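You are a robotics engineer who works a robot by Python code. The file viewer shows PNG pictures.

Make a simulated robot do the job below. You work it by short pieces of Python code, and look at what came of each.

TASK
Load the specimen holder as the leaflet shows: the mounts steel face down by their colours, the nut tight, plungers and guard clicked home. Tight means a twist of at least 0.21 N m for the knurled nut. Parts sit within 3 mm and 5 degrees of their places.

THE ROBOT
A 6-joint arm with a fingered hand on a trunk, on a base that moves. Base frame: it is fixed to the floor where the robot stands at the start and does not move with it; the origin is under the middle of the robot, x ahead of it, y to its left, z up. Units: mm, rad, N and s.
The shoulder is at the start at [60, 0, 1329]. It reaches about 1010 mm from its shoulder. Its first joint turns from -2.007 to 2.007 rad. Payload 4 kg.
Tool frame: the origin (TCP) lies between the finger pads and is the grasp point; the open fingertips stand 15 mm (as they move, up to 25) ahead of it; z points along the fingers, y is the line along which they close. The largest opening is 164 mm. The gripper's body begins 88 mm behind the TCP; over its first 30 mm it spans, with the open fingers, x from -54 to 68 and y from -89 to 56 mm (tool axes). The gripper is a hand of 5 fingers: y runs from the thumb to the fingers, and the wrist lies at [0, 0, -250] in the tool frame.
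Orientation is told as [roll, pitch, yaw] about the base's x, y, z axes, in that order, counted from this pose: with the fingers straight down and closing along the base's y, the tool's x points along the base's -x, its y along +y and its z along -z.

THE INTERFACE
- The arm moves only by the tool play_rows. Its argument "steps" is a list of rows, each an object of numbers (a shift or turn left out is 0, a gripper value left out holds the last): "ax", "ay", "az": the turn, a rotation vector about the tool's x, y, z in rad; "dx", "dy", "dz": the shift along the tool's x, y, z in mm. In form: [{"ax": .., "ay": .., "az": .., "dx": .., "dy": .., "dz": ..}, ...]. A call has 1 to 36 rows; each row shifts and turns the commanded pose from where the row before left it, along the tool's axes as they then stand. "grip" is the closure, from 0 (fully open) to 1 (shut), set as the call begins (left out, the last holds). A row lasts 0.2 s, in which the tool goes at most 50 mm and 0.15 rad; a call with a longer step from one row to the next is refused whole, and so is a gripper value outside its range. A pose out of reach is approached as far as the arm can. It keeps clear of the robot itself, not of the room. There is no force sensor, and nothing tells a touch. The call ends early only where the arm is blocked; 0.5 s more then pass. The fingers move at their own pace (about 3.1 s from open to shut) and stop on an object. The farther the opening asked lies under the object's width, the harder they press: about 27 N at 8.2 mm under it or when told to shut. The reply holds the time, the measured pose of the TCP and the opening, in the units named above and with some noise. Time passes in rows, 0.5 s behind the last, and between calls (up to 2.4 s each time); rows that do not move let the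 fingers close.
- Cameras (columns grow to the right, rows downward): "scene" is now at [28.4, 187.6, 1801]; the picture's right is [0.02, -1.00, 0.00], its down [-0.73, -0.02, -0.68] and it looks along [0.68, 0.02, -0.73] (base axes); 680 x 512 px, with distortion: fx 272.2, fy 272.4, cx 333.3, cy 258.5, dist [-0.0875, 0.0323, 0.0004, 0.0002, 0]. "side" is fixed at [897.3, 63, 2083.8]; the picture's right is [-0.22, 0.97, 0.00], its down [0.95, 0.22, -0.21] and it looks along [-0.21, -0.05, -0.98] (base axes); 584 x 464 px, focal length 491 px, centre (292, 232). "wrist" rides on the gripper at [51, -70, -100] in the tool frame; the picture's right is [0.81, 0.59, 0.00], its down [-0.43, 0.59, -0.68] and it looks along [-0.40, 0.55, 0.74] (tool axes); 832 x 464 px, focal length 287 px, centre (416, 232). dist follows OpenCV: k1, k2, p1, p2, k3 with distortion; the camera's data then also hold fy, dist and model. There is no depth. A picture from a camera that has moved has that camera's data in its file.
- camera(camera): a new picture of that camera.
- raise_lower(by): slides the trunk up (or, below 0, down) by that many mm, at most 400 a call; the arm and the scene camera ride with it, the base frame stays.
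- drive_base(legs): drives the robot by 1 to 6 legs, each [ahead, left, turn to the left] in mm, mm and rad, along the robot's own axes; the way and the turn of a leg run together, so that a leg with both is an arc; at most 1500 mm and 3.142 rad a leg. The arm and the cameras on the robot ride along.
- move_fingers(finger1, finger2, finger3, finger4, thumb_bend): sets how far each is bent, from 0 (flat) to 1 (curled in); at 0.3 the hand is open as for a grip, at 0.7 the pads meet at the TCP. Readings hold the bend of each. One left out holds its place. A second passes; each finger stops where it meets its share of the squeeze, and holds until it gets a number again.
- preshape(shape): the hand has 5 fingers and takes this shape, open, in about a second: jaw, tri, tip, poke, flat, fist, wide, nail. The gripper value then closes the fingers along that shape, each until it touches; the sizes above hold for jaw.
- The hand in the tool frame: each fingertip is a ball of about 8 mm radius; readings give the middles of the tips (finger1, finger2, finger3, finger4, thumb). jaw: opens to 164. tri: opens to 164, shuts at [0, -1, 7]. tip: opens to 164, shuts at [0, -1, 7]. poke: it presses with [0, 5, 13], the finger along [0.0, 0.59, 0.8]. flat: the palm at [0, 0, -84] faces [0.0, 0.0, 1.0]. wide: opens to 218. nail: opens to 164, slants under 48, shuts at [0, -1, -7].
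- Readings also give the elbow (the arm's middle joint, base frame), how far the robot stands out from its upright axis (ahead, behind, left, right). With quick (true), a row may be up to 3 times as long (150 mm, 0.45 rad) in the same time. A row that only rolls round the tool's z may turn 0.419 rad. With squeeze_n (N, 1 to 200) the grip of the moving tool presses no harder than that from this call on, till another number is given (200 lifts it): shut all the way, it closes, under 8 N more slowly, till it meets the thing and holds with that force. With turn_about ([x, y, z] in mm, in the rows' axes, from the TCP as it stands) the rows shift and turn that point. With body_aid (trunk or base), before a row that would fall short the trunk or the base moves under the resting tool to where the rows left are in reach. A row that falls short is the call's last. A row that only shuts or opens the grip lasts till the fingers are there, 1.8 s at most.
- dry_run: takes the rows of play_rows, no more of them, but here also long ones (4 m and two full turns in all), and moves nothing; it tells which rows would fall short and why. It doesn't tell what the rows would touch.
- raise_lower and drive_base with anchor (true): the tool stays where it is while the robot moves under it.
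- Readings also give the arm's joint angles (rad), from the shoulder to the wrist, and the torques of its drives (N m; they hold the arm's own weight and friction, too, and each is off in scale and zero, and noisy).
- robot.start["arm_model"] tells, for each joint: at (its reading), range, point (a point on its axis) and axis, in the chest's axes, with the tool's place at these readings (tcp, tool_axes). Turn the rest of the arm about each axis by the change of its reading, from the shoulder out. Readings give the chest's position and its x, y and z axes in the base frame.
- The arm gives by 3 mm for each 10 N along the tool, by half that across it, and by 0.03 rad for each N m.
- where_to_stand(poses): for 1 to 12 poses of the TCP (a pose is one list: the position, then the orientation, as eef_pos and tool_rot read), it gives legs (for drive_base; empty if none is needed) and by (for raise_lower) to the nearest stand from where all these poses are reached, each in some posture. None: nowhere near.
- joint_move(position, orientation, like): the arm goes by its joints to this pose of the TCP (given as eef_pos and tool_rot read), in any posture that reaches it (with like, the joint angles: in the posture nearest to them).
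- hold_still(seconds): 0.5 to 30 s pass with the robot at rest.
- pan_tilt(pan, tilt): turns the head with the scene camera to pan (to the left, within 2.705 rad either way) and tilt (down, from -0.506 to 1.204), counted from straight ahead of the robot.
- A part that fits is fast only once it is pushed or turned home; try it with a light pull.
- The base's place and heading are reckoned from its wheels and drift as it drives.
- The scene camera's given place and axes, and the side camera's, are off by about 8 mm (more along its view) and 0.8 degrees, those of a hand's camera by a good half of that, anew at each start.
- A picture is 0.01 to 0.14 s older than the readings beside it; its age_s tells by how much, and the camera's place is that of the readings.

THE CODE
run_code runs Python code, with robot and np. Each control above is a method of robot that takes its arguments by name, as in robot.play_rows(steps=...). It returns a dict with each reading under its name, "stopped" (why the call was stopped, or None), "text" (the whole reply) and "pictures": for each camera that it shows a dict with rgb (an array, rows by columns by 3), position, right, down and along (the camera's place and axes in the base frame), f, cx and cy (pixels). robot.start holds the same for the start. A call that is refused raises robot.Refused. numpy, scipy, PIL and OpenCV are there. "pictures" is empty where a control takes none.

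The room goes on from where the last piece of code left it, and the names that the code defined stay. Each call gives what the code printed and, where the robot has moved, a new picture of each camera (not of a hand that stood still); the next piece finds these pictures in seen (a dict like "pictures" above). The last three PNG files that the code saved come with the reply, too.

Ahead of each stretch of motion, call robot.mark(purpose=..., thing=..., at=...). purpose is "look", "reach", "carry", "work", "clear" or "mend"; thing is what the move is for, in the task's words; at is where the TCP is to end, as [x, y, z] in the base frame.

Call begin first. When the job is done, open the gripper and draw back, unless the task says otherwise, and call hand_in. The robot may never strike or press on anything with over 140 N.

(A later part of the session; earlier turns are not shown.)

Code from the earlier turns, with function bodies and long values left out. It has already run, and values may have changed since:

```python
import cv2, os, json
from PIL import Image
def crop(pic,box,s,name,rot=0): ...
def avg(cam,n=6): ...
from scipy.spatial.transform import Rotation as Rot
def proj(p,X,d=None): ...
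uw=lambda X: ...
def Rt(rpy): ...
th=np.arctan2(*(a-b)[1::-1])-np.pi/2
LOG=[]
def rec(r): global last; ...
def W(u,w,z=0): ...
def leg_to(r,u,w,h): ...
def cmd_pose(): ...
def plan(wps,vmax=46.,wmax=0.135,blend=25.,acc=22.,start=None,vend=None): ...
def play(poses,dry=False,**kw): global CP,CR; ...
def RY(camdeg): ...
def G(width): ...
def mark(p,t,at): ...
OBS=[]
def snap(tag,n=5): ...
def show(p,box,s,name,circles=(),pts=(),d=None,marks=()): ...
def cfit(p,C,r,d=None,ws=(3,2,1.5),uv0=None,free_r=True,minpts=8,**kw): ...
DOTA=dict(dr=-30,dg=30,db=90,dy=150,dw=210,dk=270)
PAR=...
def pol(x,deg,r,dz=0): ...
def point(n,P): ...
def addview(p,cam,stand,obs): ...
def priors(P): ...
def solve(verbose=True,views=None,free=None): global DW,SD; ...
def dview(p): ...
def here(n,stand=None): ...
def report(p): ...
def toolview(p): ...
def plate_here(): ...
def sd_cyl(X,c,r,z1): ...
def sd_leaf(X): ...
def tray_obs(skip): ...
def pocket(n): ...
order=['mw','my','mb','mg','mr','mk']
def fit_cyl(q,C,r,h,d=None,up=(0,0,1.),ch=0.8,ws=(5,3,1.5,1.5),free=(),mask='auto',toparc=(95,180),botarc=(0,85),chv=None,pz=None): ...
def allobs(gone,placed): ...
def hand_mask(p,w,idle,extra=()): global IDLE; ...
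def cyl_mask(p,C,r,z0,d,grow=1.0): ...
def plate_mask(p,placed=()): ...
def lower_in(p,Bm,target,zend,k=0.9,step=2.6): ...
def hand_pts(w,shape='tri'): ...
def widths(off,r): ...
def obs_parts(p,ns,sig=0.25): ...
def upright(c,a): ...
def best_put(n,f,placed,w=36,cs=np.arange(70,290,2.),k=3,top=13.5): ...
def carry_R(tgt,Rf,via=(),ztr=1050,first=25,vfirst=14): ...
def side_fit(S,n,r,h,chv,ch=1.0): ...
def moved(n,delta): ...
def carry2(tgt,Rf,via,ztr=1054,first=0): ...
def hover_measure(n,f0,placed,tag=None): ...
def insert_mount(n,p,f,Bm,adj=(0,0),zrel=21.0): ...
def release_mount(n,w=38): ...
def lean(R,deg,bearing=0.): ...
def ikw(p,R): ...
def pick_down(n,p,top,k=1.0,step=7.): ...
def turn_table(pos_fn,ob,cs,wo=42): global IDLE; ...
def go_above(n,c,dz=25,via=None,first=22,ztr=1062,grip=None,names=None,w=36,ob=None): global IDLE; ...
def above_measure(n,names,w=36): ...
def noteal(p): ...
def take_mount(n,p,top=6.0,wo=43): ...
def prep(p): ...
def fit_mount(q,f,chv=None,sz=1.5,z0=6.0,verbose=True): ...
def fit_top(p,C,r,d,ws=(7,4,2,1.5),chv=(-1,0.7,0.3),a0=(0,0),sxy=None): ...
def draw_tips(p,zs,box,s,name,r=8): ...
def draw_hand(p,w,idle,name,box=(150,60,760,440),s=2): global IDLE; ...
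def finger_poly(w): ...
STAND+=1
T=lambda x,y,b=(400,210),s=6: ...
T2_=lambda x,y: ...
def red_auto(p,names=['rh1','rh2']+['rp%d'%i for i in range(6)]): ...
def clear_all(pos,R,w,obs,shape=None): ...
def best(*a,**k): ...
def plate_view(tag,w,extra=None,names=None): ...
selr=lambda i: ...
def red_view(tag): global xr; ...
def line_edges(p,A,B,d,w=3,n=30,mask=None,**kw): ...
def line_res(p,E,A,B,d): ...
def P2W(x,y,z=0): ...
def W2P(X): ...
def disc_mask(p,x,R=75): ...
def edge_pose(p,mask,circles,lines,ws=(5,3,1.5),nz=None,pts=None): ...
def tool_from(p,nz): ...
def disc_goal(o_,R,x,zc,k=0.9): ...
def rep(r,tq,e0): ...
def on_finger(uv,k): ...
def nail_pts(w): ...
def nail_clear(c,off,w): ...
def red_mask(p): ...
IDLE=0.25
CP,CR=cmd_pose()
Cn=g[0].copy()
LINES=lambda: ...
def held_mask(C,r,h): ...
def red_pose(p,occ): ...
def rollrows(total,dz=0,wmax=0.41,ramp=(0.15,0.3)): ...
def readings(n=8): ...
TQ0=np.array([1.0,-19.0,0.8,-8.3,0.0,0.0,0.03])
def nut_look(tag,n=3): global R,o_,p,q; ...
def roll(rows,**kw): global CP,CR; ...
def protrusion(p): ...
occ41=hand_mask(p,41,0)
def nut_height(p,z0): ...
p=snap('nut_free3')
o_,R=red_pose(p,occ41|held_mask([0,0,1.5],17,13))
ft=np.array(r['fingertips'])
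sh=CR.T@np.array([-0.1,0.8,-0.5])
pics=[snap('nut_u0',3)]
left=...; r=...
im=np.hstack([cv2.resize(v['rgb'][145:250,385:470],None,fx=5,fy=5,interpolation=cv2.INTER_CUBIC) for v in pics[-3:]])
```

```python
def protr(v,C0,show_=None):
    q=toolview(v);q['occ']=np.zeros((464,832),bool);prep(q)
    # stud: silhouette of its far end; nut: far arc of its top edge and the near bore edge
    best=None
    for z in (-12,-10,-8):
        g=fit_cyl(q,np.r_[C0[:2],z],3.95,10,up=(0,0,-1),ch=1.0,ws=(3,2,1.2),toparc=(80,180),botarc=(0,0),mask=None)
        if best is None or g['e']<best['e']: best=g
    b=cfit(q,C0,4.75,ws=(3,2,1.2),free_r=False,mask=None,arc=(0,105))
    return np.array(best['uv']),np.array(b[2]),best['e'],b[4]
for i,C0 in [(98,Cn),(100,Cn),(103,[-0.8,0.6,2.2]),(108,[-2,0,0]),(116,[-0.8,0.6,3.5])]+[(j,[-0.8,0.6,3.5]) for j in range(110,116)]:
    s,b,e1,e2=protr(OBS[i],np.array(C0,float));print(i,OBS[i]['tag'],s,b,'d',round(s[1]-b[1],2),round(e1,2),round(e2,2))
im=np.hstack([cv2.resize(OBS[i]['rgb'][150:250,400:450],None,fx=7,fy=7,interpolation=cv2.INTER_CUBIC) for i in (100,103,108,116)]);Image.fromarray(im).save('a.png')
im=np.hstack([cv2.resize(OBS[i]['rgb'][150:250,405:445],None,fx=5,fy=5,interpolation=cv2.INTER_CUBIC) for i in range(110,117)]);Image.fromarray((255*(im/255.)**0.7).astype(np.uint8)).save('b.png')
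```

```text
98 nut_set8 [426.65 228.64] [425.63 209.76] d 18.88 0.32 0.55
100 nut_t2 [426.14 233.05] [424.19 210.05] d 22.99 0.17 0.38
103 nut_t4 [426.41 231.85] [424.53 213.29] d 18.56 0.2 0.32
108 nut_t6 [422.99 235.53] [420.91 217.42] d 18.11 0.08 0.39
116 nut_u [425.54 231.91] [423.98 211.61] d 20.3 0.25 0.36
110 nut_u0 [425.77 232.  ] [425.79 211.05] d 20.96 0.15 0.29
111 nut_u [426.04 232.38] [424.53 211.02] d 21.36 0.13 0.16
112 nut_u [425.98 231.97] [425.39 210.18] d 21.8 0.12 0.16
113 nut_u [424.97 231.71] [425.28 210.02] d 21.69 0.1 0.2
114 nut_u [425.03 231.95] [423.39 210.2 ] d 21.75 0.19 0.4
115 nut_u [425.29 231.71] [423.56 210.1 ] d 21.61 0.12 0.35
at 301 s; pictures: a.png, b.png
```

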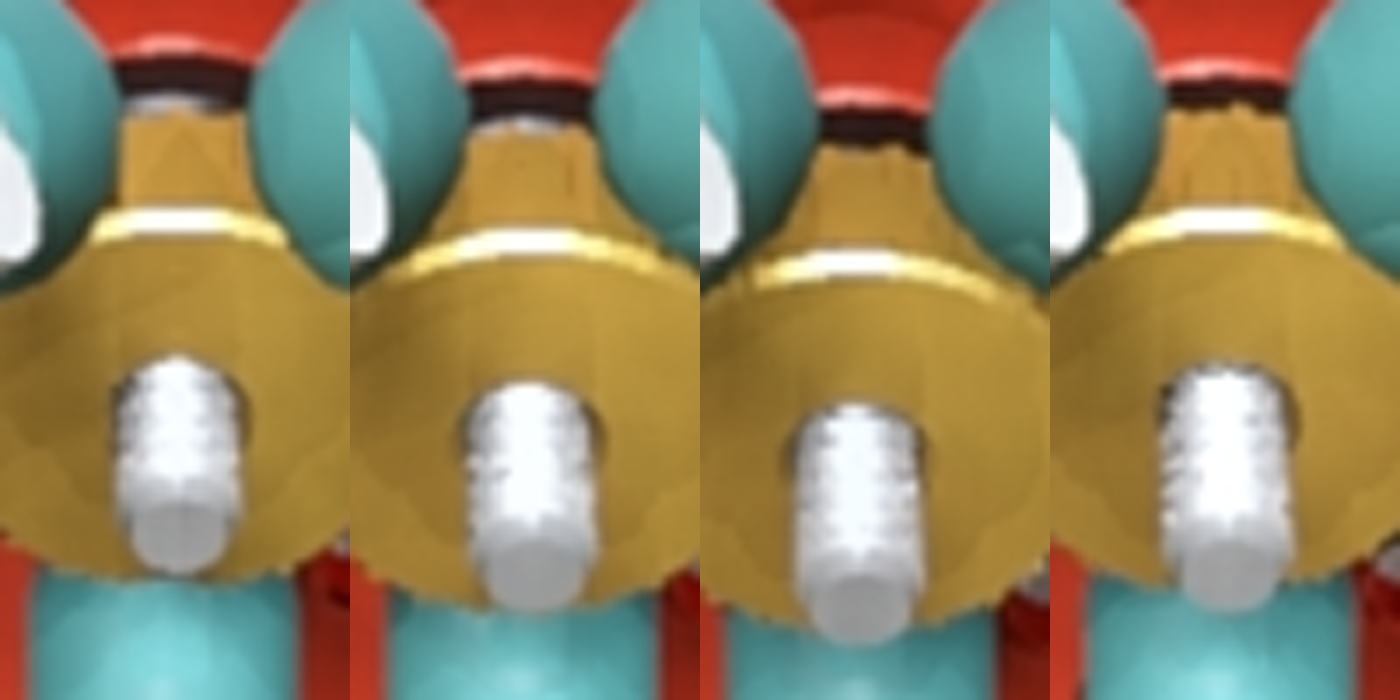

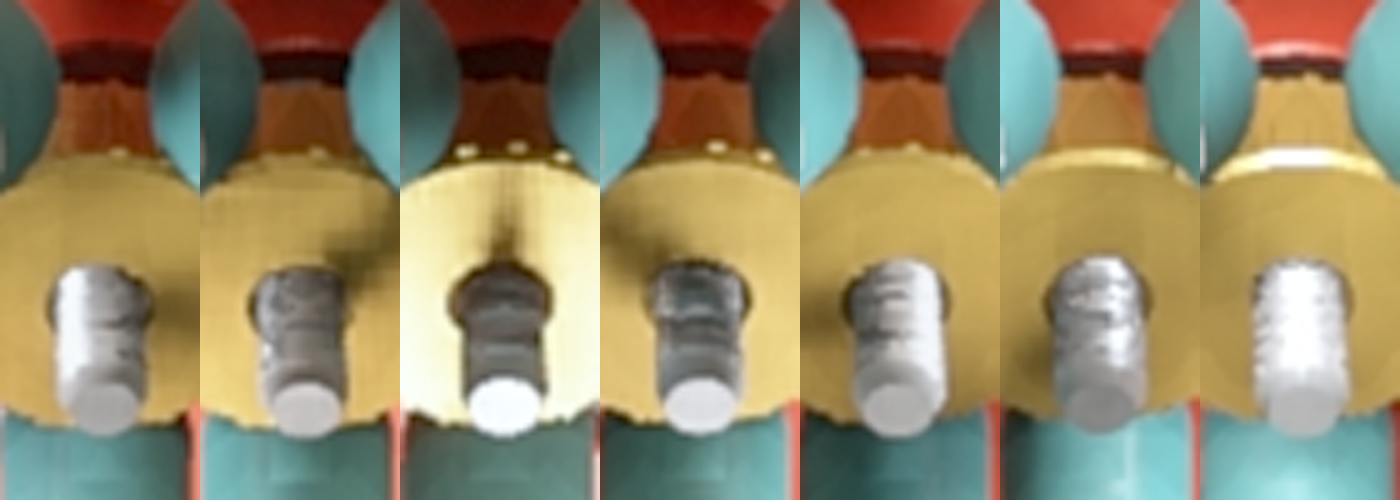

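```python
r=roll([dict(az=0.)]+rollrows(-5.7,ramp=(0.25,)),grip=G(41))
p=snap('nut_free4');o_,R=red_pose(p,occ41|held_mask([0,0,2.5],17,13));ax=(here('stud')-o_)[:2];print('true-cmd',o_-CP,'axis err',ax,'TCP z',o_[2]);g=nut_height(p,996.2)
sh=CR.T@np.r_[np.clip(ax*0.7,-1,1),-0.5]
r=roll([dict(dx=float(sh[0]),dy=float(sh[1]),dz=float(sh[2])),dict(az=0.),dict(az=0.),dict(dz=2.0)]+rollrows(0.65,wmax=0.22,ramp=(0.2,)),grip=G(18));left=5.05
pics=[snap('nut_v0',3)]
r=roll(rollrows(0.65,wmax=0.22,ramp=(0.2,)));left-=0.65;pics.append(snap('nut_v',3))
def strip(pics,name='b.png'):
    im=np.hstack([cv2.resize(v['rgb'][150:250,385:465],None,fx=5,fy=5,interpolation=cv2.INTER_CUBIC) for v in pics[-3:]]);Image.fromarray((255*(im/255.)**0.8).astype(np.uint8)).save(name)
strip([p]+pics)
```

```text
t 306.4 j7 -2.843 torque [ 0.37 -0.03  0.2   0.26  0.06  0.03  0.07] err [-0.19 -0.5  -1.03] roll err mrad 1.3908546406568423 w 41.4
nut_free4 117 cam in cmd [  50.61  -70.81 -100.57] rot [-3.32 -1.77 -1.92]
dots 0 holes [5] edges [21, 1, 0, 21] res [[-0.2, 0.9]]
true-cmd [ 1.15  0.02 -1.7 ] axis err [-0.36  0.4 ] TCP z 997.9302186087158
nut top [ -0.02   0.17 995.82] [24, 19, 16] 0.25
t 309.0 j7 -2.197 torque [-0.06 -0.23  0.62  0.06  0.17  0.11  0.  ] err [-0.34  0.22 -0.93] roll err mrad 7.386335201403915 w 27.4
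nut_v0 118 cam in cmd [  51.    -71.18 -101.57] rot [-3.19  1.93 -7.64]
t 310.3 j7 -1.545 torque [ 0.25 -2.09  0.11  0.12  0.43 -0.1   0.13] err [-0.34  0.12 -1.03] roll err mrad 7.399840746795099 w 28.0
nut_v 119 cam in cmd [  48.78  -71.08 -101.97] rot [ 4.79 -1.53 -7.94]
at 310 s; pictures: scene, wrist, side, b.png
```

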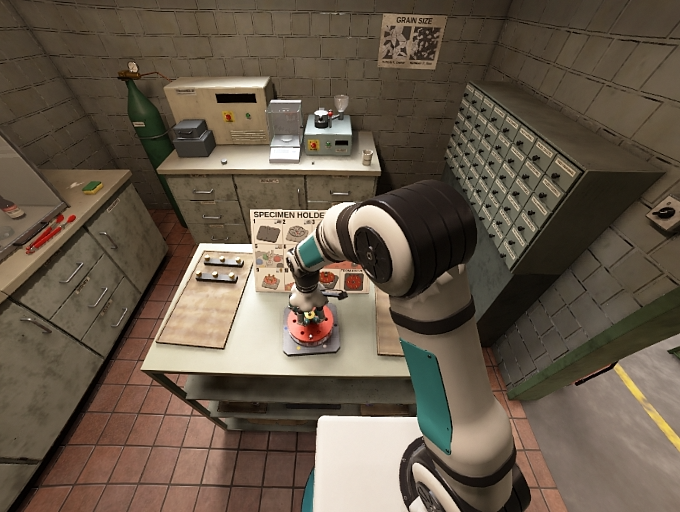

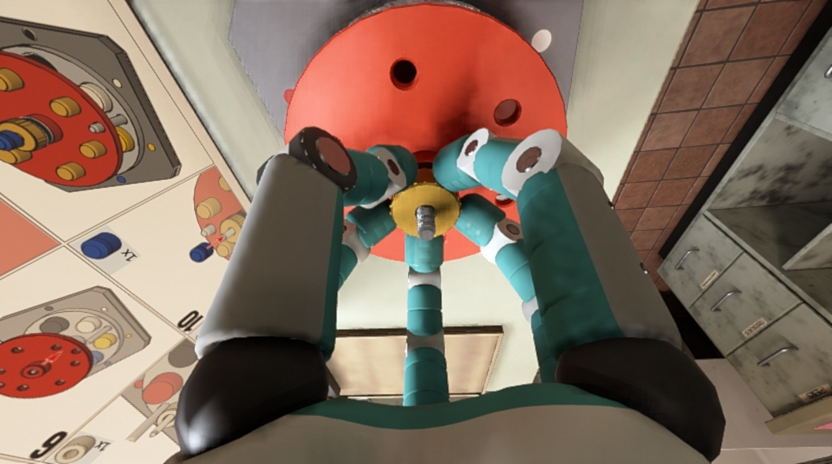

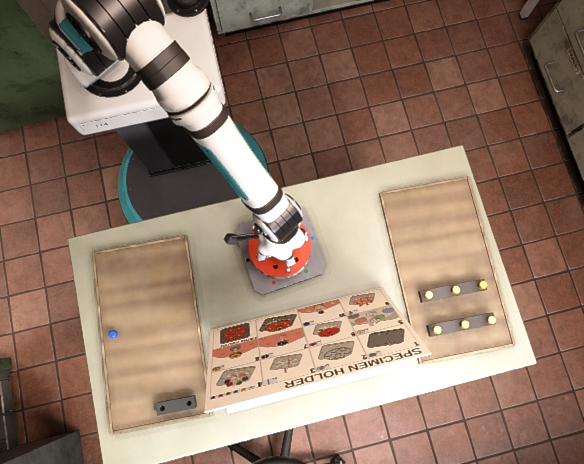

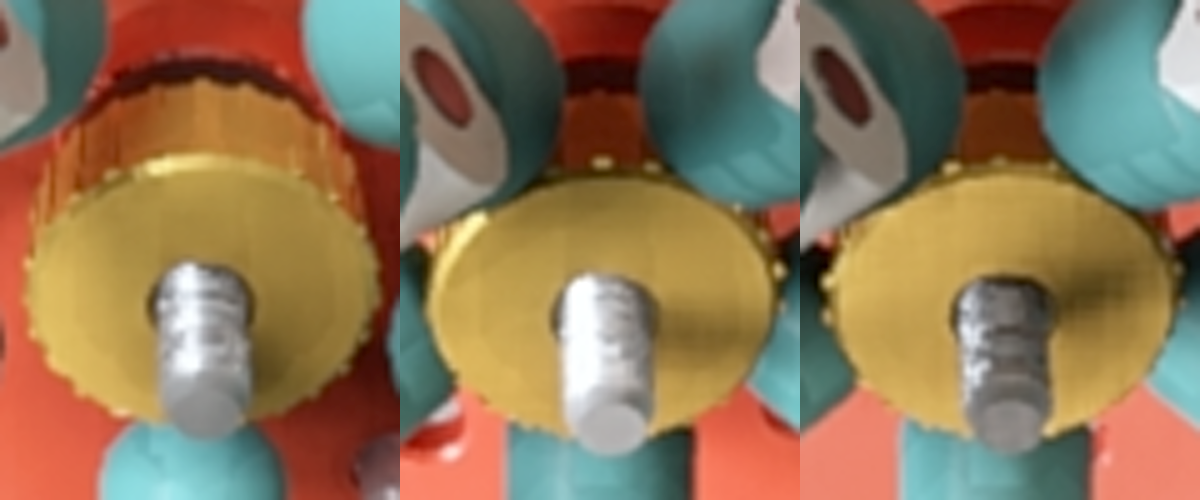

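```python
r=roll(rollrows(0.65,wmax=0.22,ramp=(0.2,)));left-=0.65;pics.append(snap('nut_v',3));print(r['fingertips'])
strip(pics)
```

```text
t 311.5 j7 -0.908 torque [-0.39 -1.69 -0.01 -1.13  0.96 -0.35  0.38] err [-0.44  0.02 -1.03] roll err mrad 12.394354085014035 w 27.9
nut_v 120 cam in cmd [  48.74  -72.13 -100.37] rot [ -1.81  -0.51 -12.21]
[[19.9, -7.3, 5.8], [13.2, 16.5, 5.9], [-12.0, 17.5, 6.3], [-20.1, -6.5, 6.7], [-0.4, -21.5, 5.8]]
at 312 s; pictures: scene, wrist, side, b.png
```

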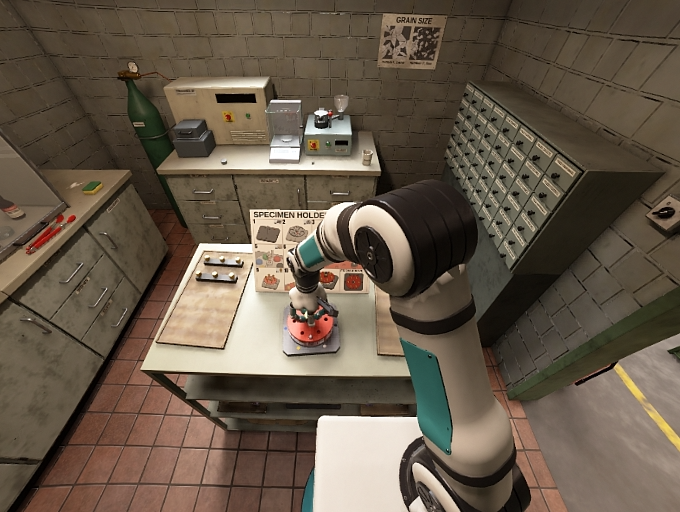

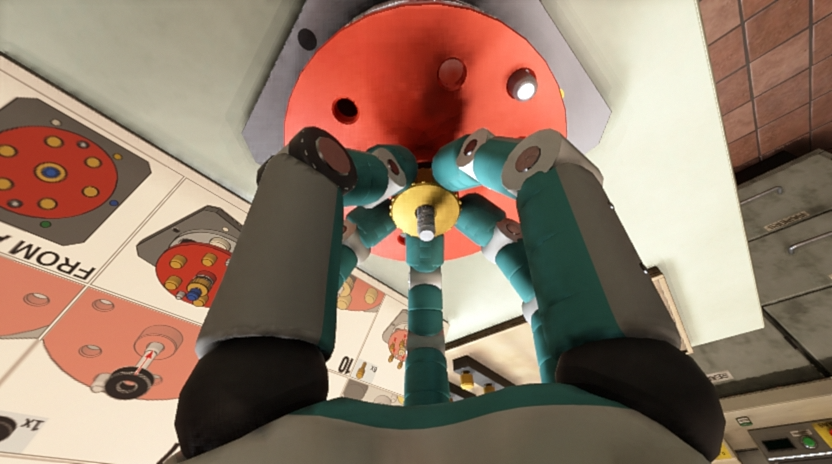

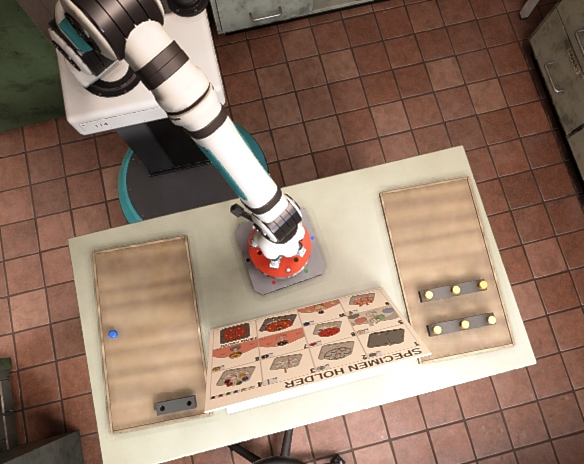

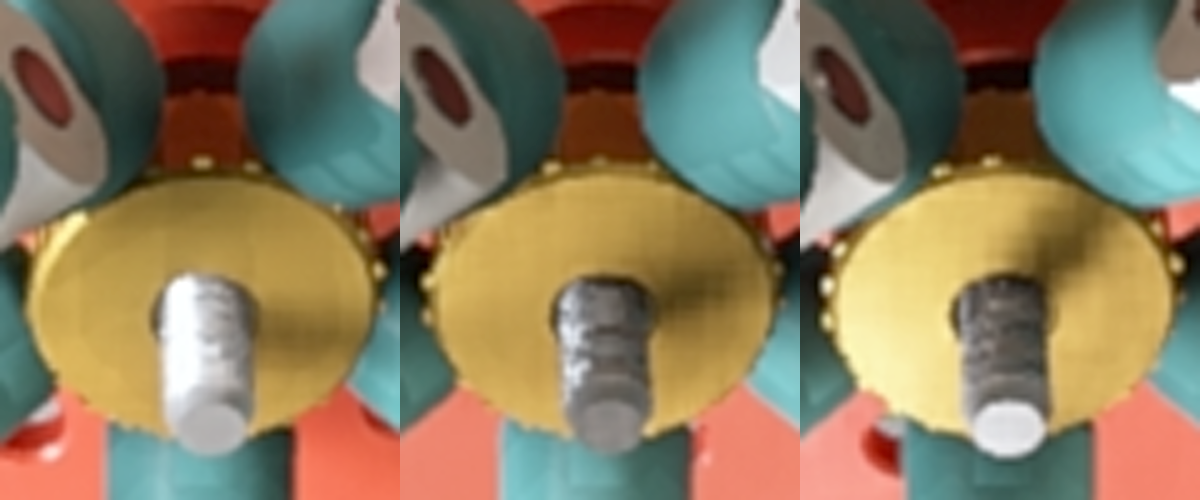

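```python
for i in range(2):
    r=rec(robot.hold_still(seconds=0.5));print(r['joint torques'][6],Rot.from_matrix(Rt(r['tool_rot'])@CR.T).as_rotvec()[2]*1000,r['joint angles'][6])
t7=[l['joint torques'][6] for l in LOG[-40:-5]];print(np.round(t7,2),np.mean(t7),np.std(t7))
s1=avg('side',6);crop(s1,(225,195,345,305),8,'a.png')
for k in DOTA:
    print(k,np.round(proj(s1,point(k,PAR),PAR['DS'])[0],1),end=' ')
show(s1,(225,195,345,305),8,'a.png',marks=[point(k,PAR) for k in DOTA],d=PAR['DS'])
```

```text
0.31 12.395345822402001 -0.908
0.43 12.395345822402001 -0.908
[ 0.06  0.07  0.    0.03  0.11  0.01 -0.01  0.08 -0.01 -0.04  0.09  0.   -0.07  0.05  0.02  0.08  0.01  0.11  0.03  0.02  0.02 -0.02  0.07  0.08  0.04  0.09
  0.1   0.01  0.04  0.04 -0.03  0.04  0.05  0.07  0.1 ] 0.03828571428571429 0.04449627363439481
dr [273.7 282.5] dg [306.2 271.2] db [312.4 238.2] dy [286.8 216.7] dw [255.  227.4] dk [248.  260.2]
at 313 s; pictures: scene, wrist, side, a.png
```

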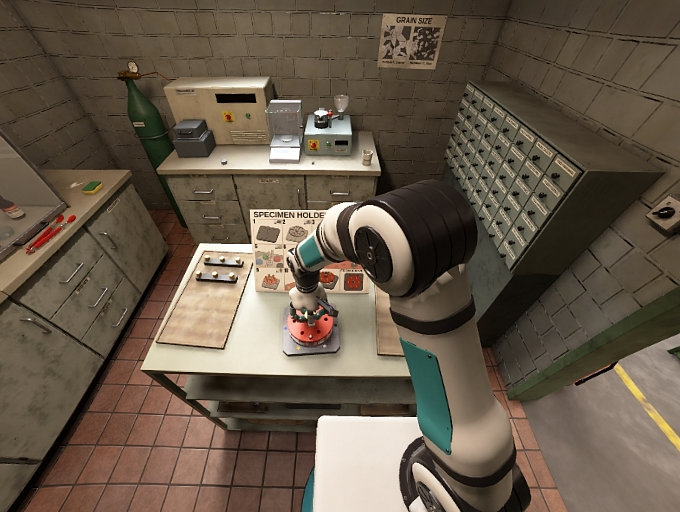

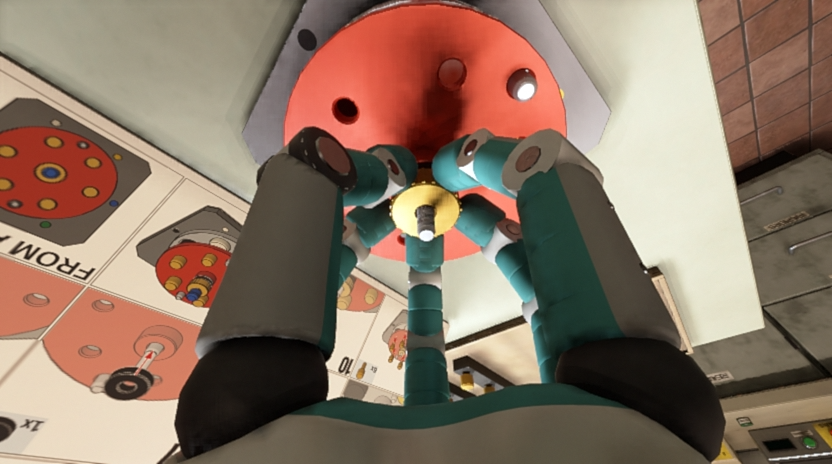

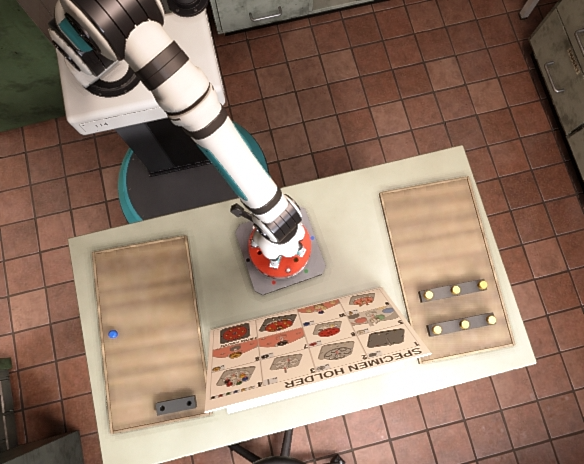

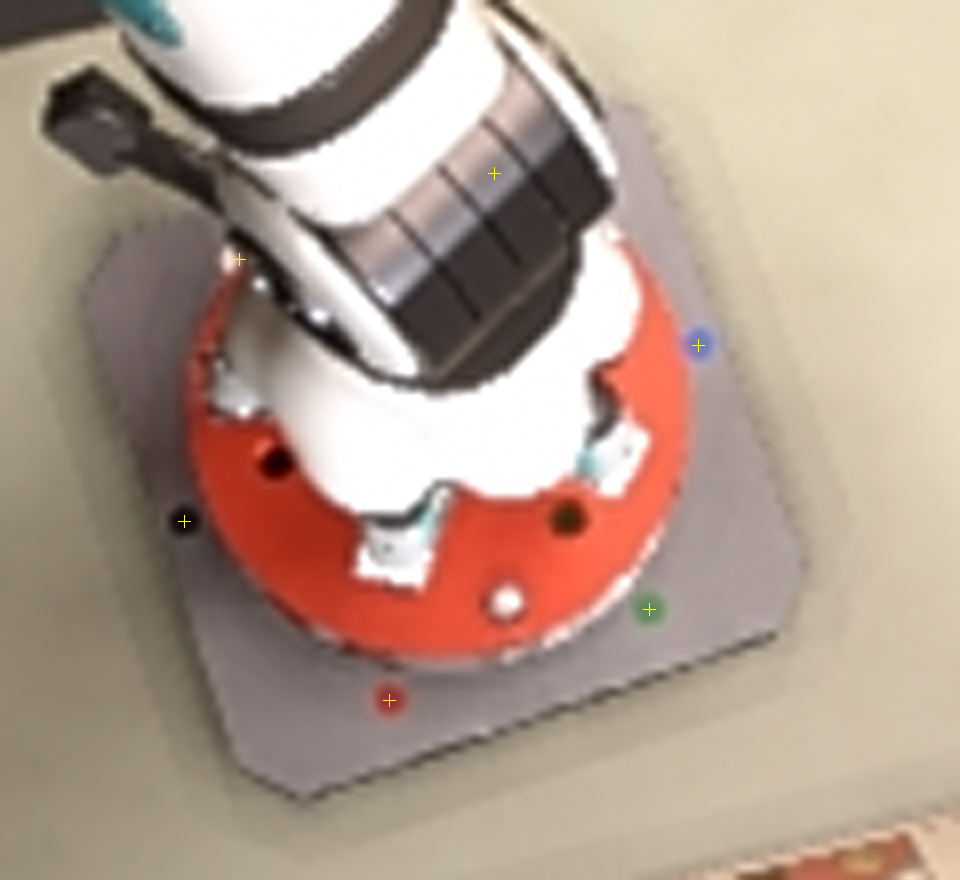

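```python
r=roll([dict(az=0.125),dict(az=0.125)]);pics.append(snap('nut_v',3));print(r['fingertips'])
strip(pics)
```

```text
t 313.5 j7 -0.658 torque [-1.32 -0.45 -0.49 -0.92  0.9  -0.34  0.39] err [-0.54  0.02 -1.13] roll err mrad 13.393846105213319 w 27.9
nut_v 121 cam in cmd [  49.83  -71.43 -101.17] rot [ -1.55  -1.1  -12.64]
[[19.9, -7.3, 5.8], [13.6, 16.6, 5.7], [-12.0, 17.5, 6.3], [-20.1, -6.5, 6.7], [-0.4, -21.5, 5.8]]
at 313 s; pictures: scene, wrist, side, b.png
```

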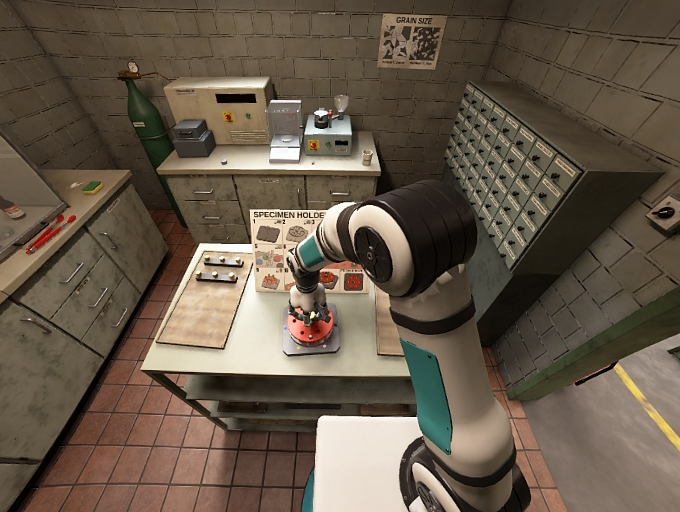

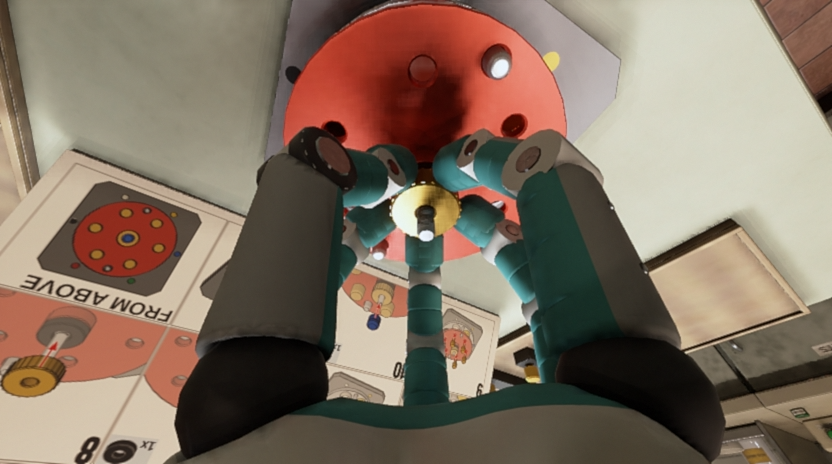

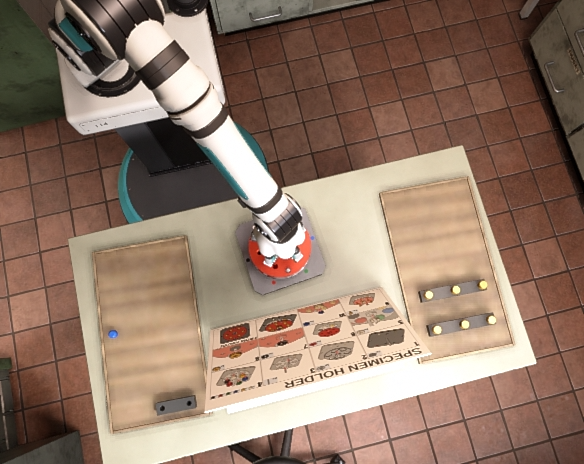

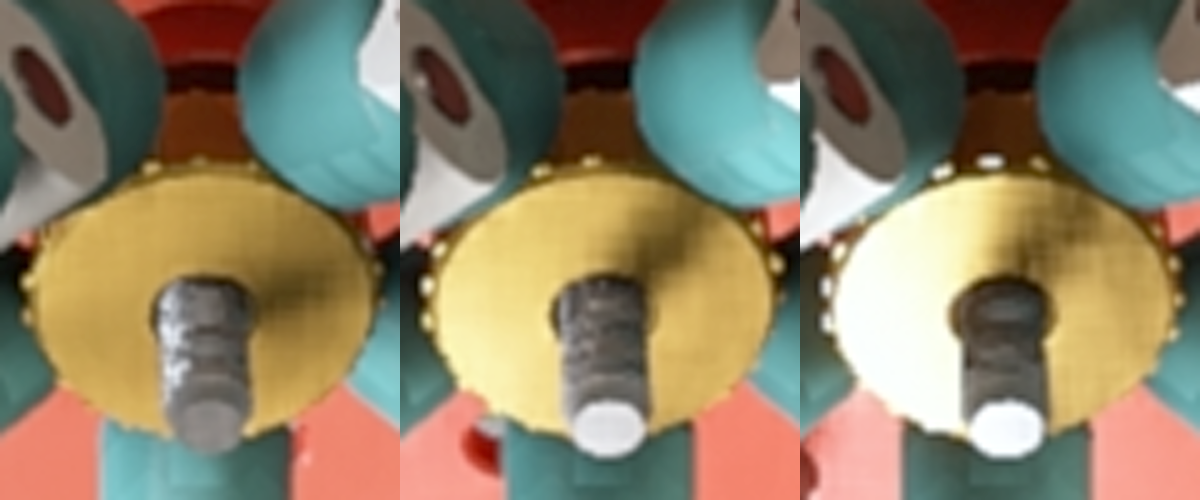

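```python
tgt=W(640,-450,1075)
mark('clear','knurled nut',tgt)
r=roll([dict(az=0.)],grip=G(42))
p=snap('nut_tight');o_,R=red_pose(p,occ41|held_mask([0,0,2.5],17,13));g=nut_height(p,995.8);crop(p,(370,130,490,270),7,'a.png')
up=plan([(CP+[0,0,25],CR)],vmax=20,acc=12,vend=40)
ps=up+plan([(np.r_[CP[:2],1060],CR,20),(tgt,RY(195))],start=up[-1],vend=22)
r=play(ps)
leg=leg_to(last,138,-40,0.458);print(leg)
mark('reach','plunger',here('p1')+[0,0,3])
r=rec(robot.drive_base(legs=[leg]));print(r['stopped'])
STAND+=1;PAR['s%d'%STAND]=PAR['s2'].copy()
r=rec(robot.preshape(shape='tri'));SHAPE='tri'
CP,CR=cmd_pose();print(CP,uw(CP),last['robot x, y, heading'],uw(np.r_[last['robot x, y, heading'][:2],0]))
ps_=avg('scene',6);ps_['stand']=STAND
p=snap('left2_arrive');p['occ']=hand_mask(p,164,0)
show(p,(0,0,832,464),1.6,'b.png',marks=[here(k) for k in list(DOTA)+['p%d'%i for i in range(1,7)]+['stud']])
```

```text
t 314.8 j7 -0.651 torque [ 0.3  -0.32 -0.05  0.23 -0.05  0.18  0.01] err [1.36 0.92 1.27] roll err mrad 2.3908535573241796 w 42.4
nut_tight 122 cam in cmd [  49.08  -69.59 -100.47] rot [-1.37 -0.56 -2.6 ]
dots 0 holes [3] edges [23, 0, 20, 0] res [[-1.0, 0.3]]
nut top [  0.37  -0.2  995.11] [16, 18, 18] 0.27
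t 316.9 cmd [ 774.28 -112.24 1075.  ] err [3.82 0.74 0.  ] rot err mrad [-2.93  0.63  0.59] w 42.4
[-7.140416081455907, 533.3345201714677, 0.008000000000000007]
None
[ 533.37  368.76 1075.67] [ 642.44   87.95 1075.67] [143.0, 21.5, 0.468] [137.28 -45.44   0.  ]
left2_arrive 123 cam in cmd [  48.91  -69.26 -100.56] rot [ 2.27 -3.34  0.66]
at 321 s; pictures: scene, wrist, side, a.png, b.png
```

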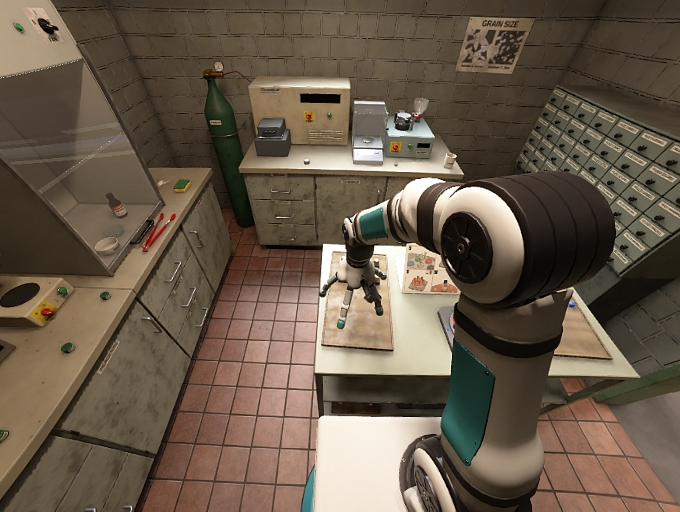

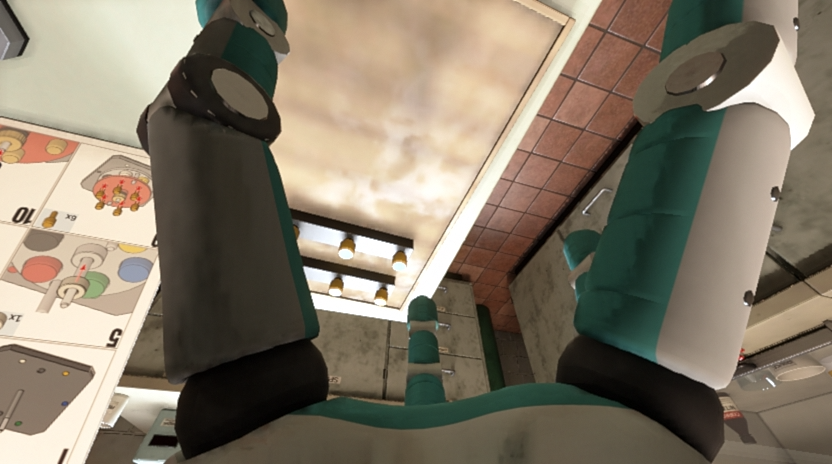

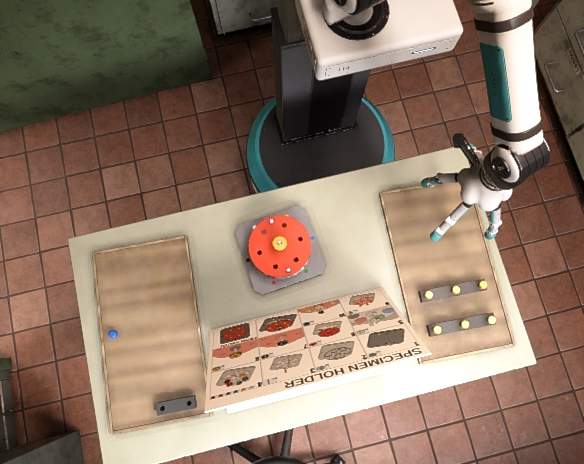

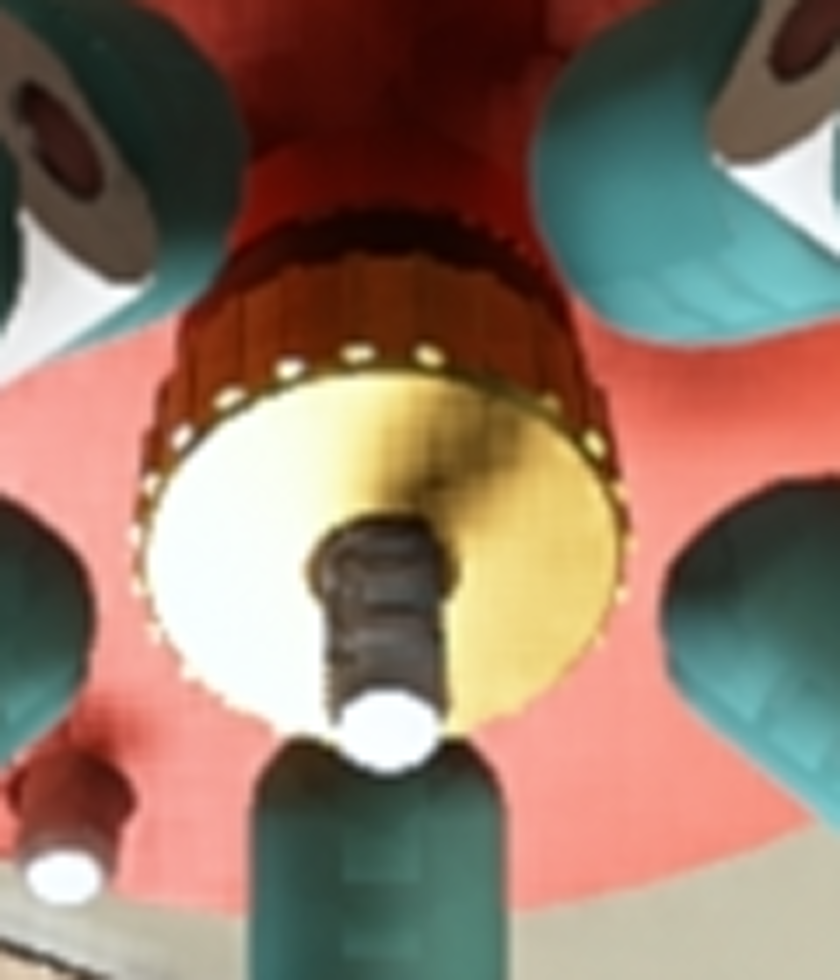

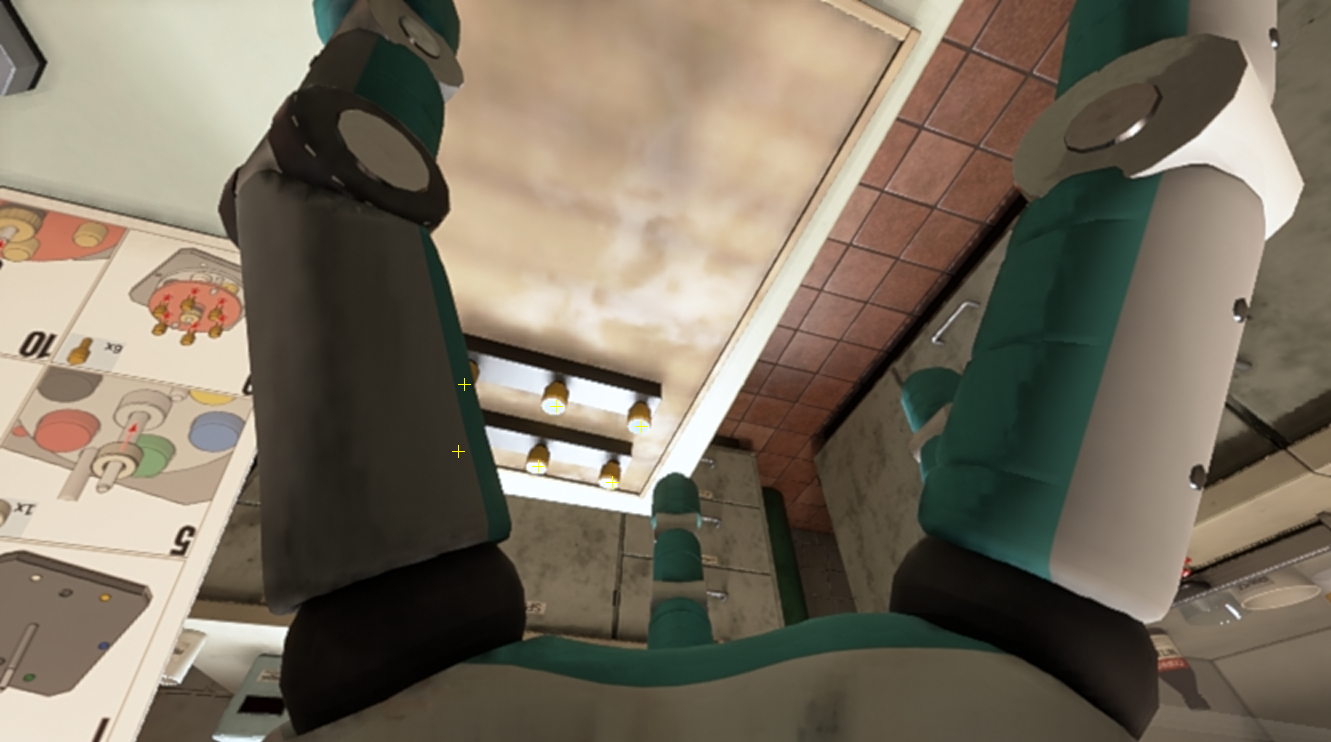

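```python
fs=obs_parts(p,['p2','p3','p5','p6'],0.3);solve(False);report(p);print(PAR['s4'],SD['s4'])
ROFF=np.array([0,0,0,0.])
def red_here():
    PL=plate_here();return np.r_[PL[:2],PL[2]+44.2,PL[3]]+ROFF
RED=red_here();PL=plate_here();print(RED,here('stud'))
def hole(i): return pol(RED,30+60*i,49.96)
def top_obs(filled):
    z=RED[2];o={'leaf':sd_leaf,'stud':lambda X:sd_cyl(X,RED,4,z+47.3),'nut':lambda X:sd_cyl(X,RED,16.6,z+32.3),'disc':lambda X:sd_cyl(X,RED,73,z)}
    for n in('hA','hB'): o[n]=lambda X,c=here(n):sd_cyl(X,c,5,z+10)
    for i in filled: o['q%d'%i]=lambda X,c=hole(i):sd_cyl(X,c,9.6,z+16)
    return o
def table2(pos,ob,cs,wo,wg=14,skip=()):
    global IDLE
    out={}
    for c in cs:
        m={}
        for idle,w in ((0,wo),(0.14,wg),(0.28,wg),(0.28,wo)):
            IDLE=idle
            for k,v in clear_all(pos,RY(c),w,ob).items():
                if k not in skip: m[k]=min(m.get(k,999),v)
        out[int(c)]=sorted(m.items(),key=lambda t:t[1])[:2]
    IDLE=0;return out
def peaks(T,k=5):
    cs=list(T);v=np.array([T[c][0][1] for c in cs])
    return [(cs[i],T[cs[i]]) for i in sorted([i for i in range(len(cs)) if v[i]>=v[max(0,i-3):i+4].max()],key=lambda i:-v[i])[:k]]
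cs=np.arange(60,304,4)
for i in range(6):
    T=table2(hole(i)+[0,0,15.5+3],top_obs([j for j in range(6) if j!=i]),cs,27,skip=('disc',));print(i,'bearing',round(np.degrees(RED[3]-th)+30+60*i),peaks(T))
```

```text
skip p2 0.36 [0, 15, 21]
skip p3 0.32 [0, 14, 24]
skip p6 0.52 [10, 9, 24]
left2_arrive {'p5': (-0.0, 0.0)} (array([ 0.,  0., -0.]), array([-0.,  0., -0.]))
[-2.27 -1.77  0.03] [983.29 182.02   2.17]
[703.38   2.54 963.85   0.53] [ 703.38    2.54 1011.03]
0 bearing 34 [(92, [('q5', 0.8), ('hA', 1.3)]), (236, [('q5', 0.8), ('hA', 1.3)]), (208, [('nut', -0.1), ('q2', 0.0)]), (148, [('hB', -1.9), ('nut', -0.6)]), (292, [('hB', -1.9), ('nut', -0.6)])]
1 bearing 94 [(60, [('nut', 2.1), ('q0', 5.7)]), (148, [('q0', 1.1), ('q3', 1.2)]), (292, [('q0', 1.1), ('q3', 1.2)]), (180, [('q2', 0.9), ('q5', 6.0)]), (124, [('nut', -0.1), ('q3', 0.0)])]
2 bearing 154 [(116, [('nut', 2.7), ('q3', 6.0)]), (240, [('q3', 0.9), ('hB', 1.0)]), (268, [('nut', -0.6), ('q0', 1.2)]), (184, [('hA', -2.2), ('nut', -0.1)]), (216, [('hA', -3.6), ('q5', -1.0)])]
3 bearing 214 [(176, [('nut', 2.7), ('q4', 6.0)]), (272, [('q2', 0.8), ('hB', 1.3)]), (60, [('q0', -1.0), ('q2', 0.9)]), (112, [('hA', -1.9), ('nut', -0.6)]), (80, [('hA', -3.8), ('q0', 0.2)])]
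4 bearing 274 [(236, [('nut', 2.7), ('q5', 6.0)]), (112, [('q3', 1.1), ('q0', 1.2)]), (144, [('q5', 0.9), ('q2', 6.0)]), (88, [('nut', -0.1), ('q0', 0.0)]), (172, [('nut', -0.6), ('q2', 1.2)])]
5 bearing 334 [(296, [('nut', 2.7), ('q0', 6.0)]), (60, [('q0', 0.9), ('hA', 1.0)]), (204, [('q0', 0.9), ('hA', 1.0)]), (88, [('nut', -0.6), ('q3', 1.2)]), (148, [('hB', -2.2), ('nut', -0.1)])]
at 321 s; pictures: none, as the robot has not moved
```

```python
_priors=priors
def priors(P):
    r=[_priors(P)]
    for k in range(4,STAND+1): r.append((P['s%d'%k]-np.array([0,3.5,0.005]))/[4,4,0.005])
    return np.concatenate(r)
PAR['s4']=PAR['s2'].copy();print(PAR['s1']*[1,1,1000],PAR['s2']*[1,1,1000],PAR['s3']*[1,1,1000])
o={}
for k in ('p2','p3','p5','p6'):
    g=cfit(p,here(k),8.3,ws=(3,2,1.5),free_r=False,mask=None,ch=(0,0,1),sign=-1,arc=(0,110));print(k,g and (np.round(g[2],1),round(g[4],2),len(g[3])))
    if g: o[k]=(*g[2],0.5)
addview(p,'DW',STAND,o);solve(False);report(p);print(PAR['s4']*[1,1,1000],SD['s4'])
RED=red_here();PL=plate_here();print(RED)
show(p,(310,220,430,320),8,'a.png',[(here(k),8.3) for k in o],d=dview(p))
show(ps_,(420,290,500,360),10,'b.png',[(RED[:3],73)]+[(P2W(a,b),1) for a,b in ((74,89.5),(89.5,74),(-74,89.5),(-89.5,74))],marks=[here(k) for k in DOTA],d=PAR['DC'])
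```

```text
[1.67 2.01 5.21] [-1.52  2.32  4.91] [1.14 4.73 4.76]
p2 (array([345.9, 253.8]), 0.17, 16)
p3 (array([399.2, 266.3]), 0.16, 16)
p5 (array([335.2, 292.2]), 0.18, 14)
p6 (array([380.2, 302.1]), 0.1, 13)
left2_arrive {'p5': (-0.2, -0.4), 'p2': (-0.0, 0.2), 'p3': (-0.1, 0.2), 'p6': (0.9, -0.2)} (array([ 0.09, -0.14,  0.1 ]), array([0.58, 0.28, 0.04]))
[-1.4   4.16  6.46] [2.3  1.53 0.  ]
[702.47  -3.36 963.87   0.55]
at 321 s; pictures: a.png, b.png
```

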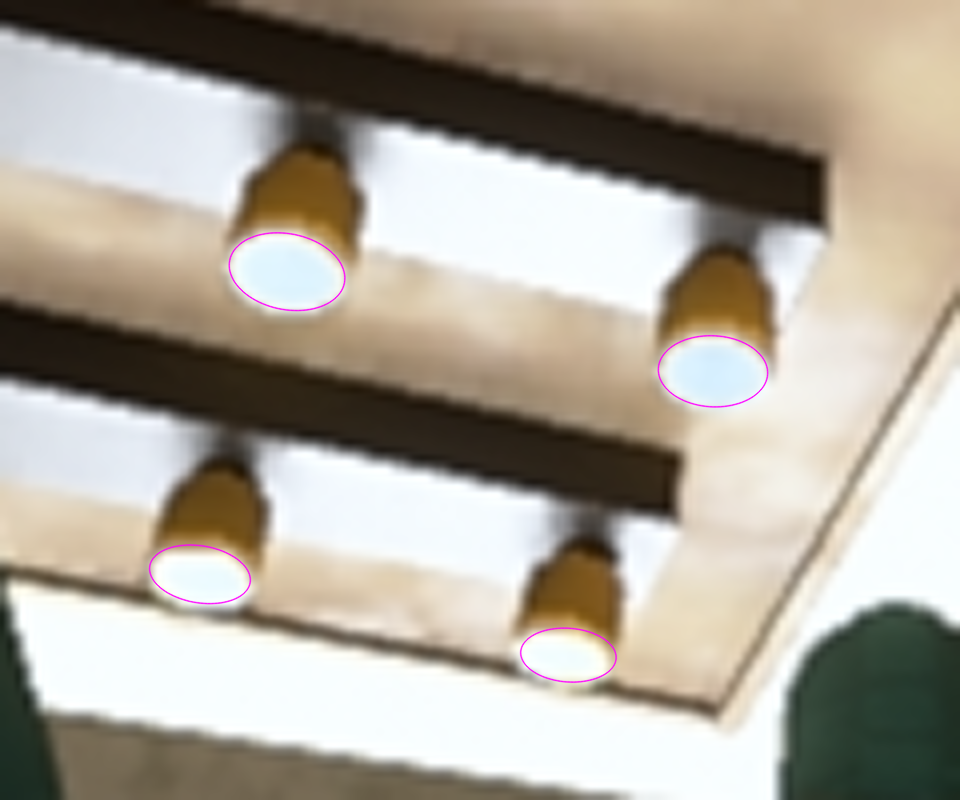

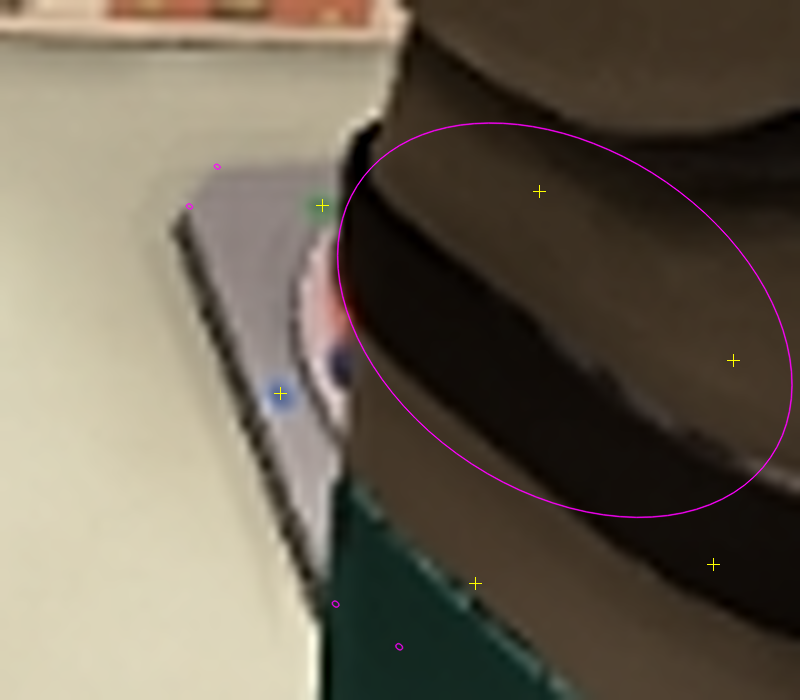

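```python
addview(ps_,'DC',STAND,{'db':(420+28.15,290+39.55,0.4),'dg':(420+32.1,290+20.7,0.5)});solve(False);RED=red_here();PL=plate_here()
import itertools
cs=np.arange(-56,282,3);TAB={}
for i in range(6):
    ob=top_obs([j for j in range(6) if j!=i]);del ob['disc'],ob['leaf'];M={k:np.full(len(cs),99.) for k in ob}
    for a,c in enumerate(cs):
        for idle,w in ((0,26),(0.14,13),(0.28,13),(0.28,26)):
            IDLE=idle
            for k,v in clear_all(hole(i)+[0,0,18.5],RY(c),w,ob).items(): M[k][a]=min(M[k][a],v)
    TAB[i]=M
IDLE=0
res=[]
for od in itertools.permutations(range(6)):
    tot=0;ch=[]
    for a,i in enumerate(od):
        M=TAB[i];v=np.min([M[k] for k in ['stud','nut','hA','hB']+['q%d'%j for j in od[:a]]],0)
        sc=np.minimum(v,7)-np.abs(cs-170)*0.02;b=int(np.argmax(sc));tot+=sc[b];ch.append((i,int(cs[b]),v[b]))
    res.append((tot,ch))
res.sort(key=lambda t:-t[0])
for x in res[:4]: print(round(x[0],1),x[1])
for i in range(6):
    M=TAB[i];v=np.min([M[k] for k in ['stud','nut','hA','hB']],0);print(i,[(int(cs[a]),v[a]) for a in range(len(cs)) if v[a]>=v[max(0,a-3):a+4].max() and v[a]>1.5])
```

```text
28.8 [(1, 169, np.float64(9.3)), (4, 160, np.float64(8.3)), (5, 76, np.float64(8.3)), (0, 217, np.float64(5.4)), (2, 118, np.float64(3.3)), (3, 178, np.float64(3.3))]
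28.8 [(1, 169, np.float64(9.3)), (4, 160, np.float64(8.3)), (5, 76, np.float64(8.3)), (0, 217, np.float64(5.4)), (3, 178, np.float64(3.3)), (2, 118, np.float64(3.3))]
28.8 [(1, 169, np.float64(9.3)), (4, 160, np.float64(8.3)), (5, 76, np.float64(8.3)), (3, 178, np.float64(3.3)), (0, 217, np.float64(5.4)), (2, 118, np.float64(3.3))]
28.8 [(1, 169, np.float64(9.3)), (0, 220, np.float64(7.4)), (4, 160, np.float64(8.3)), (2, 118, np.float64(3.3)), (5, 79, np.float64(5.4)), (3, 178, np.float64(3.3))]
0 [(-2, np.float64(3.3)), (97, np.float64(3.2)), (223, np.float64(9.3)), (241, np.float64(3.2))]
1 [(-56, np.float64(9.9)), (-32, np.float64(14.2)), (58, np.float64(3.3)), (148, np.float64(14.5)), (184, np.float64(14.2)), (280, np.float64(7.4))]
2 [(19, np.float64(2.7)), (118, np.float64(3.3)), (235, np.float64(2.7)), (256, np.float64(8.3))]
3 [(43, np.float64(9.3)), (61, np.float64(3.2)), (178, np.float64(3.3)), (277, np.float64(3.2))]
4 [(-32, np.float64(14.5)), (4, np.float64(14.2)), (112, np.float64(14.5)), (148, np.float64(14.2)), (238, np.float64(3.3))]
5 [(55, np.float64(2.7)), (76, np.float64(8.3)), (199, np.float64(2.7))]
at 321 s; pictures: none, as the robot has not moved
```

```python
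gone=order[:]
PUT=[(1,169),(0,220),(4,160),(2,118),(5,79),(3,178)]
cs=np.arange(70,250,3);PT_={}
PN=['p%d'%i for i in range(1,7)]
for n in PN:
    ob=tray_obs(gone+[n]);M={k:np.full(len(cs),99.) for k in ob}
    for a,c in enumerate(cs):
        for idle,w in ((0,34),(0.14,13),(0.28,13)):
            IDLE=idle
            for k,v in clear_all(here(n)+[0,0,3],RY(c),w,ob).items(): M[k][a]=min(M[k][a],v+(4 if k[:4]=='rack' else 0))
    PT_[n]=M
IDLE=0;res=[]
for od in itertools.permutations(PN):
    tot=0;ch=[];prev=195
    for a,n in enumerate(od):
        M=PT_[n];v=np.min([M[k] for k in M if k not in od[:a]],0);cp=PUT[a][1]
        sc=np.minimum(v,11)-(np.abs(cs-cp)+np.abs(cs-prev)+0.5*np.abs(cs-(cp+prev)/2))*0.03;b=int(np.argmax(sc));tot+=sc[b];ch.append((n,int(cs[b]),float(v[b])));prev=cp
    res.append((tot,ch))
res.sort(key=lambda t:-t[0])
for x in res[:5]: print(round(x[0],1),x[1])
```

```text
56.4 [('p3', 181, 11.6), ('p6', 193, 11.5), ('p2', 190, 11.6), ('p5', 139, 11.5), ('p4', 97, 11.4), ('p1', 127, 11.5)]
56.4 [('p3', 181, 11.6), ('p6', 193, 11.5), ('p5', 190, 11.5), ('p2', 139, 11.6), ('p4', 97, 11.4), ('p1', 127, 11.5)]
56.4 [('p6', 181, 11.5), ('p5', 193, 11.5), ('p3', 190, 11.6), ('p2', 139, 11.6), ('p4', 97, 11.4), ('p1', 127, 11.5)]
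56.4 [('p2', 181, 11.4), ('p3', 190, 11.6), ('p6', 190, 11.5), ('p5', 139, 11.5), ('p4', 97, 11.4), ('p1', 127, 11.5)]
56.4 [('p2', 181, 11.4), ('p6', 190, 11.5), ('p3', 190, 11.6), ('p5', 139, 11.5), ('p4', 97, 11.4), ('p1', 127, 11.5)]
at 321 s; pictures: none, as the robot has not moved
```

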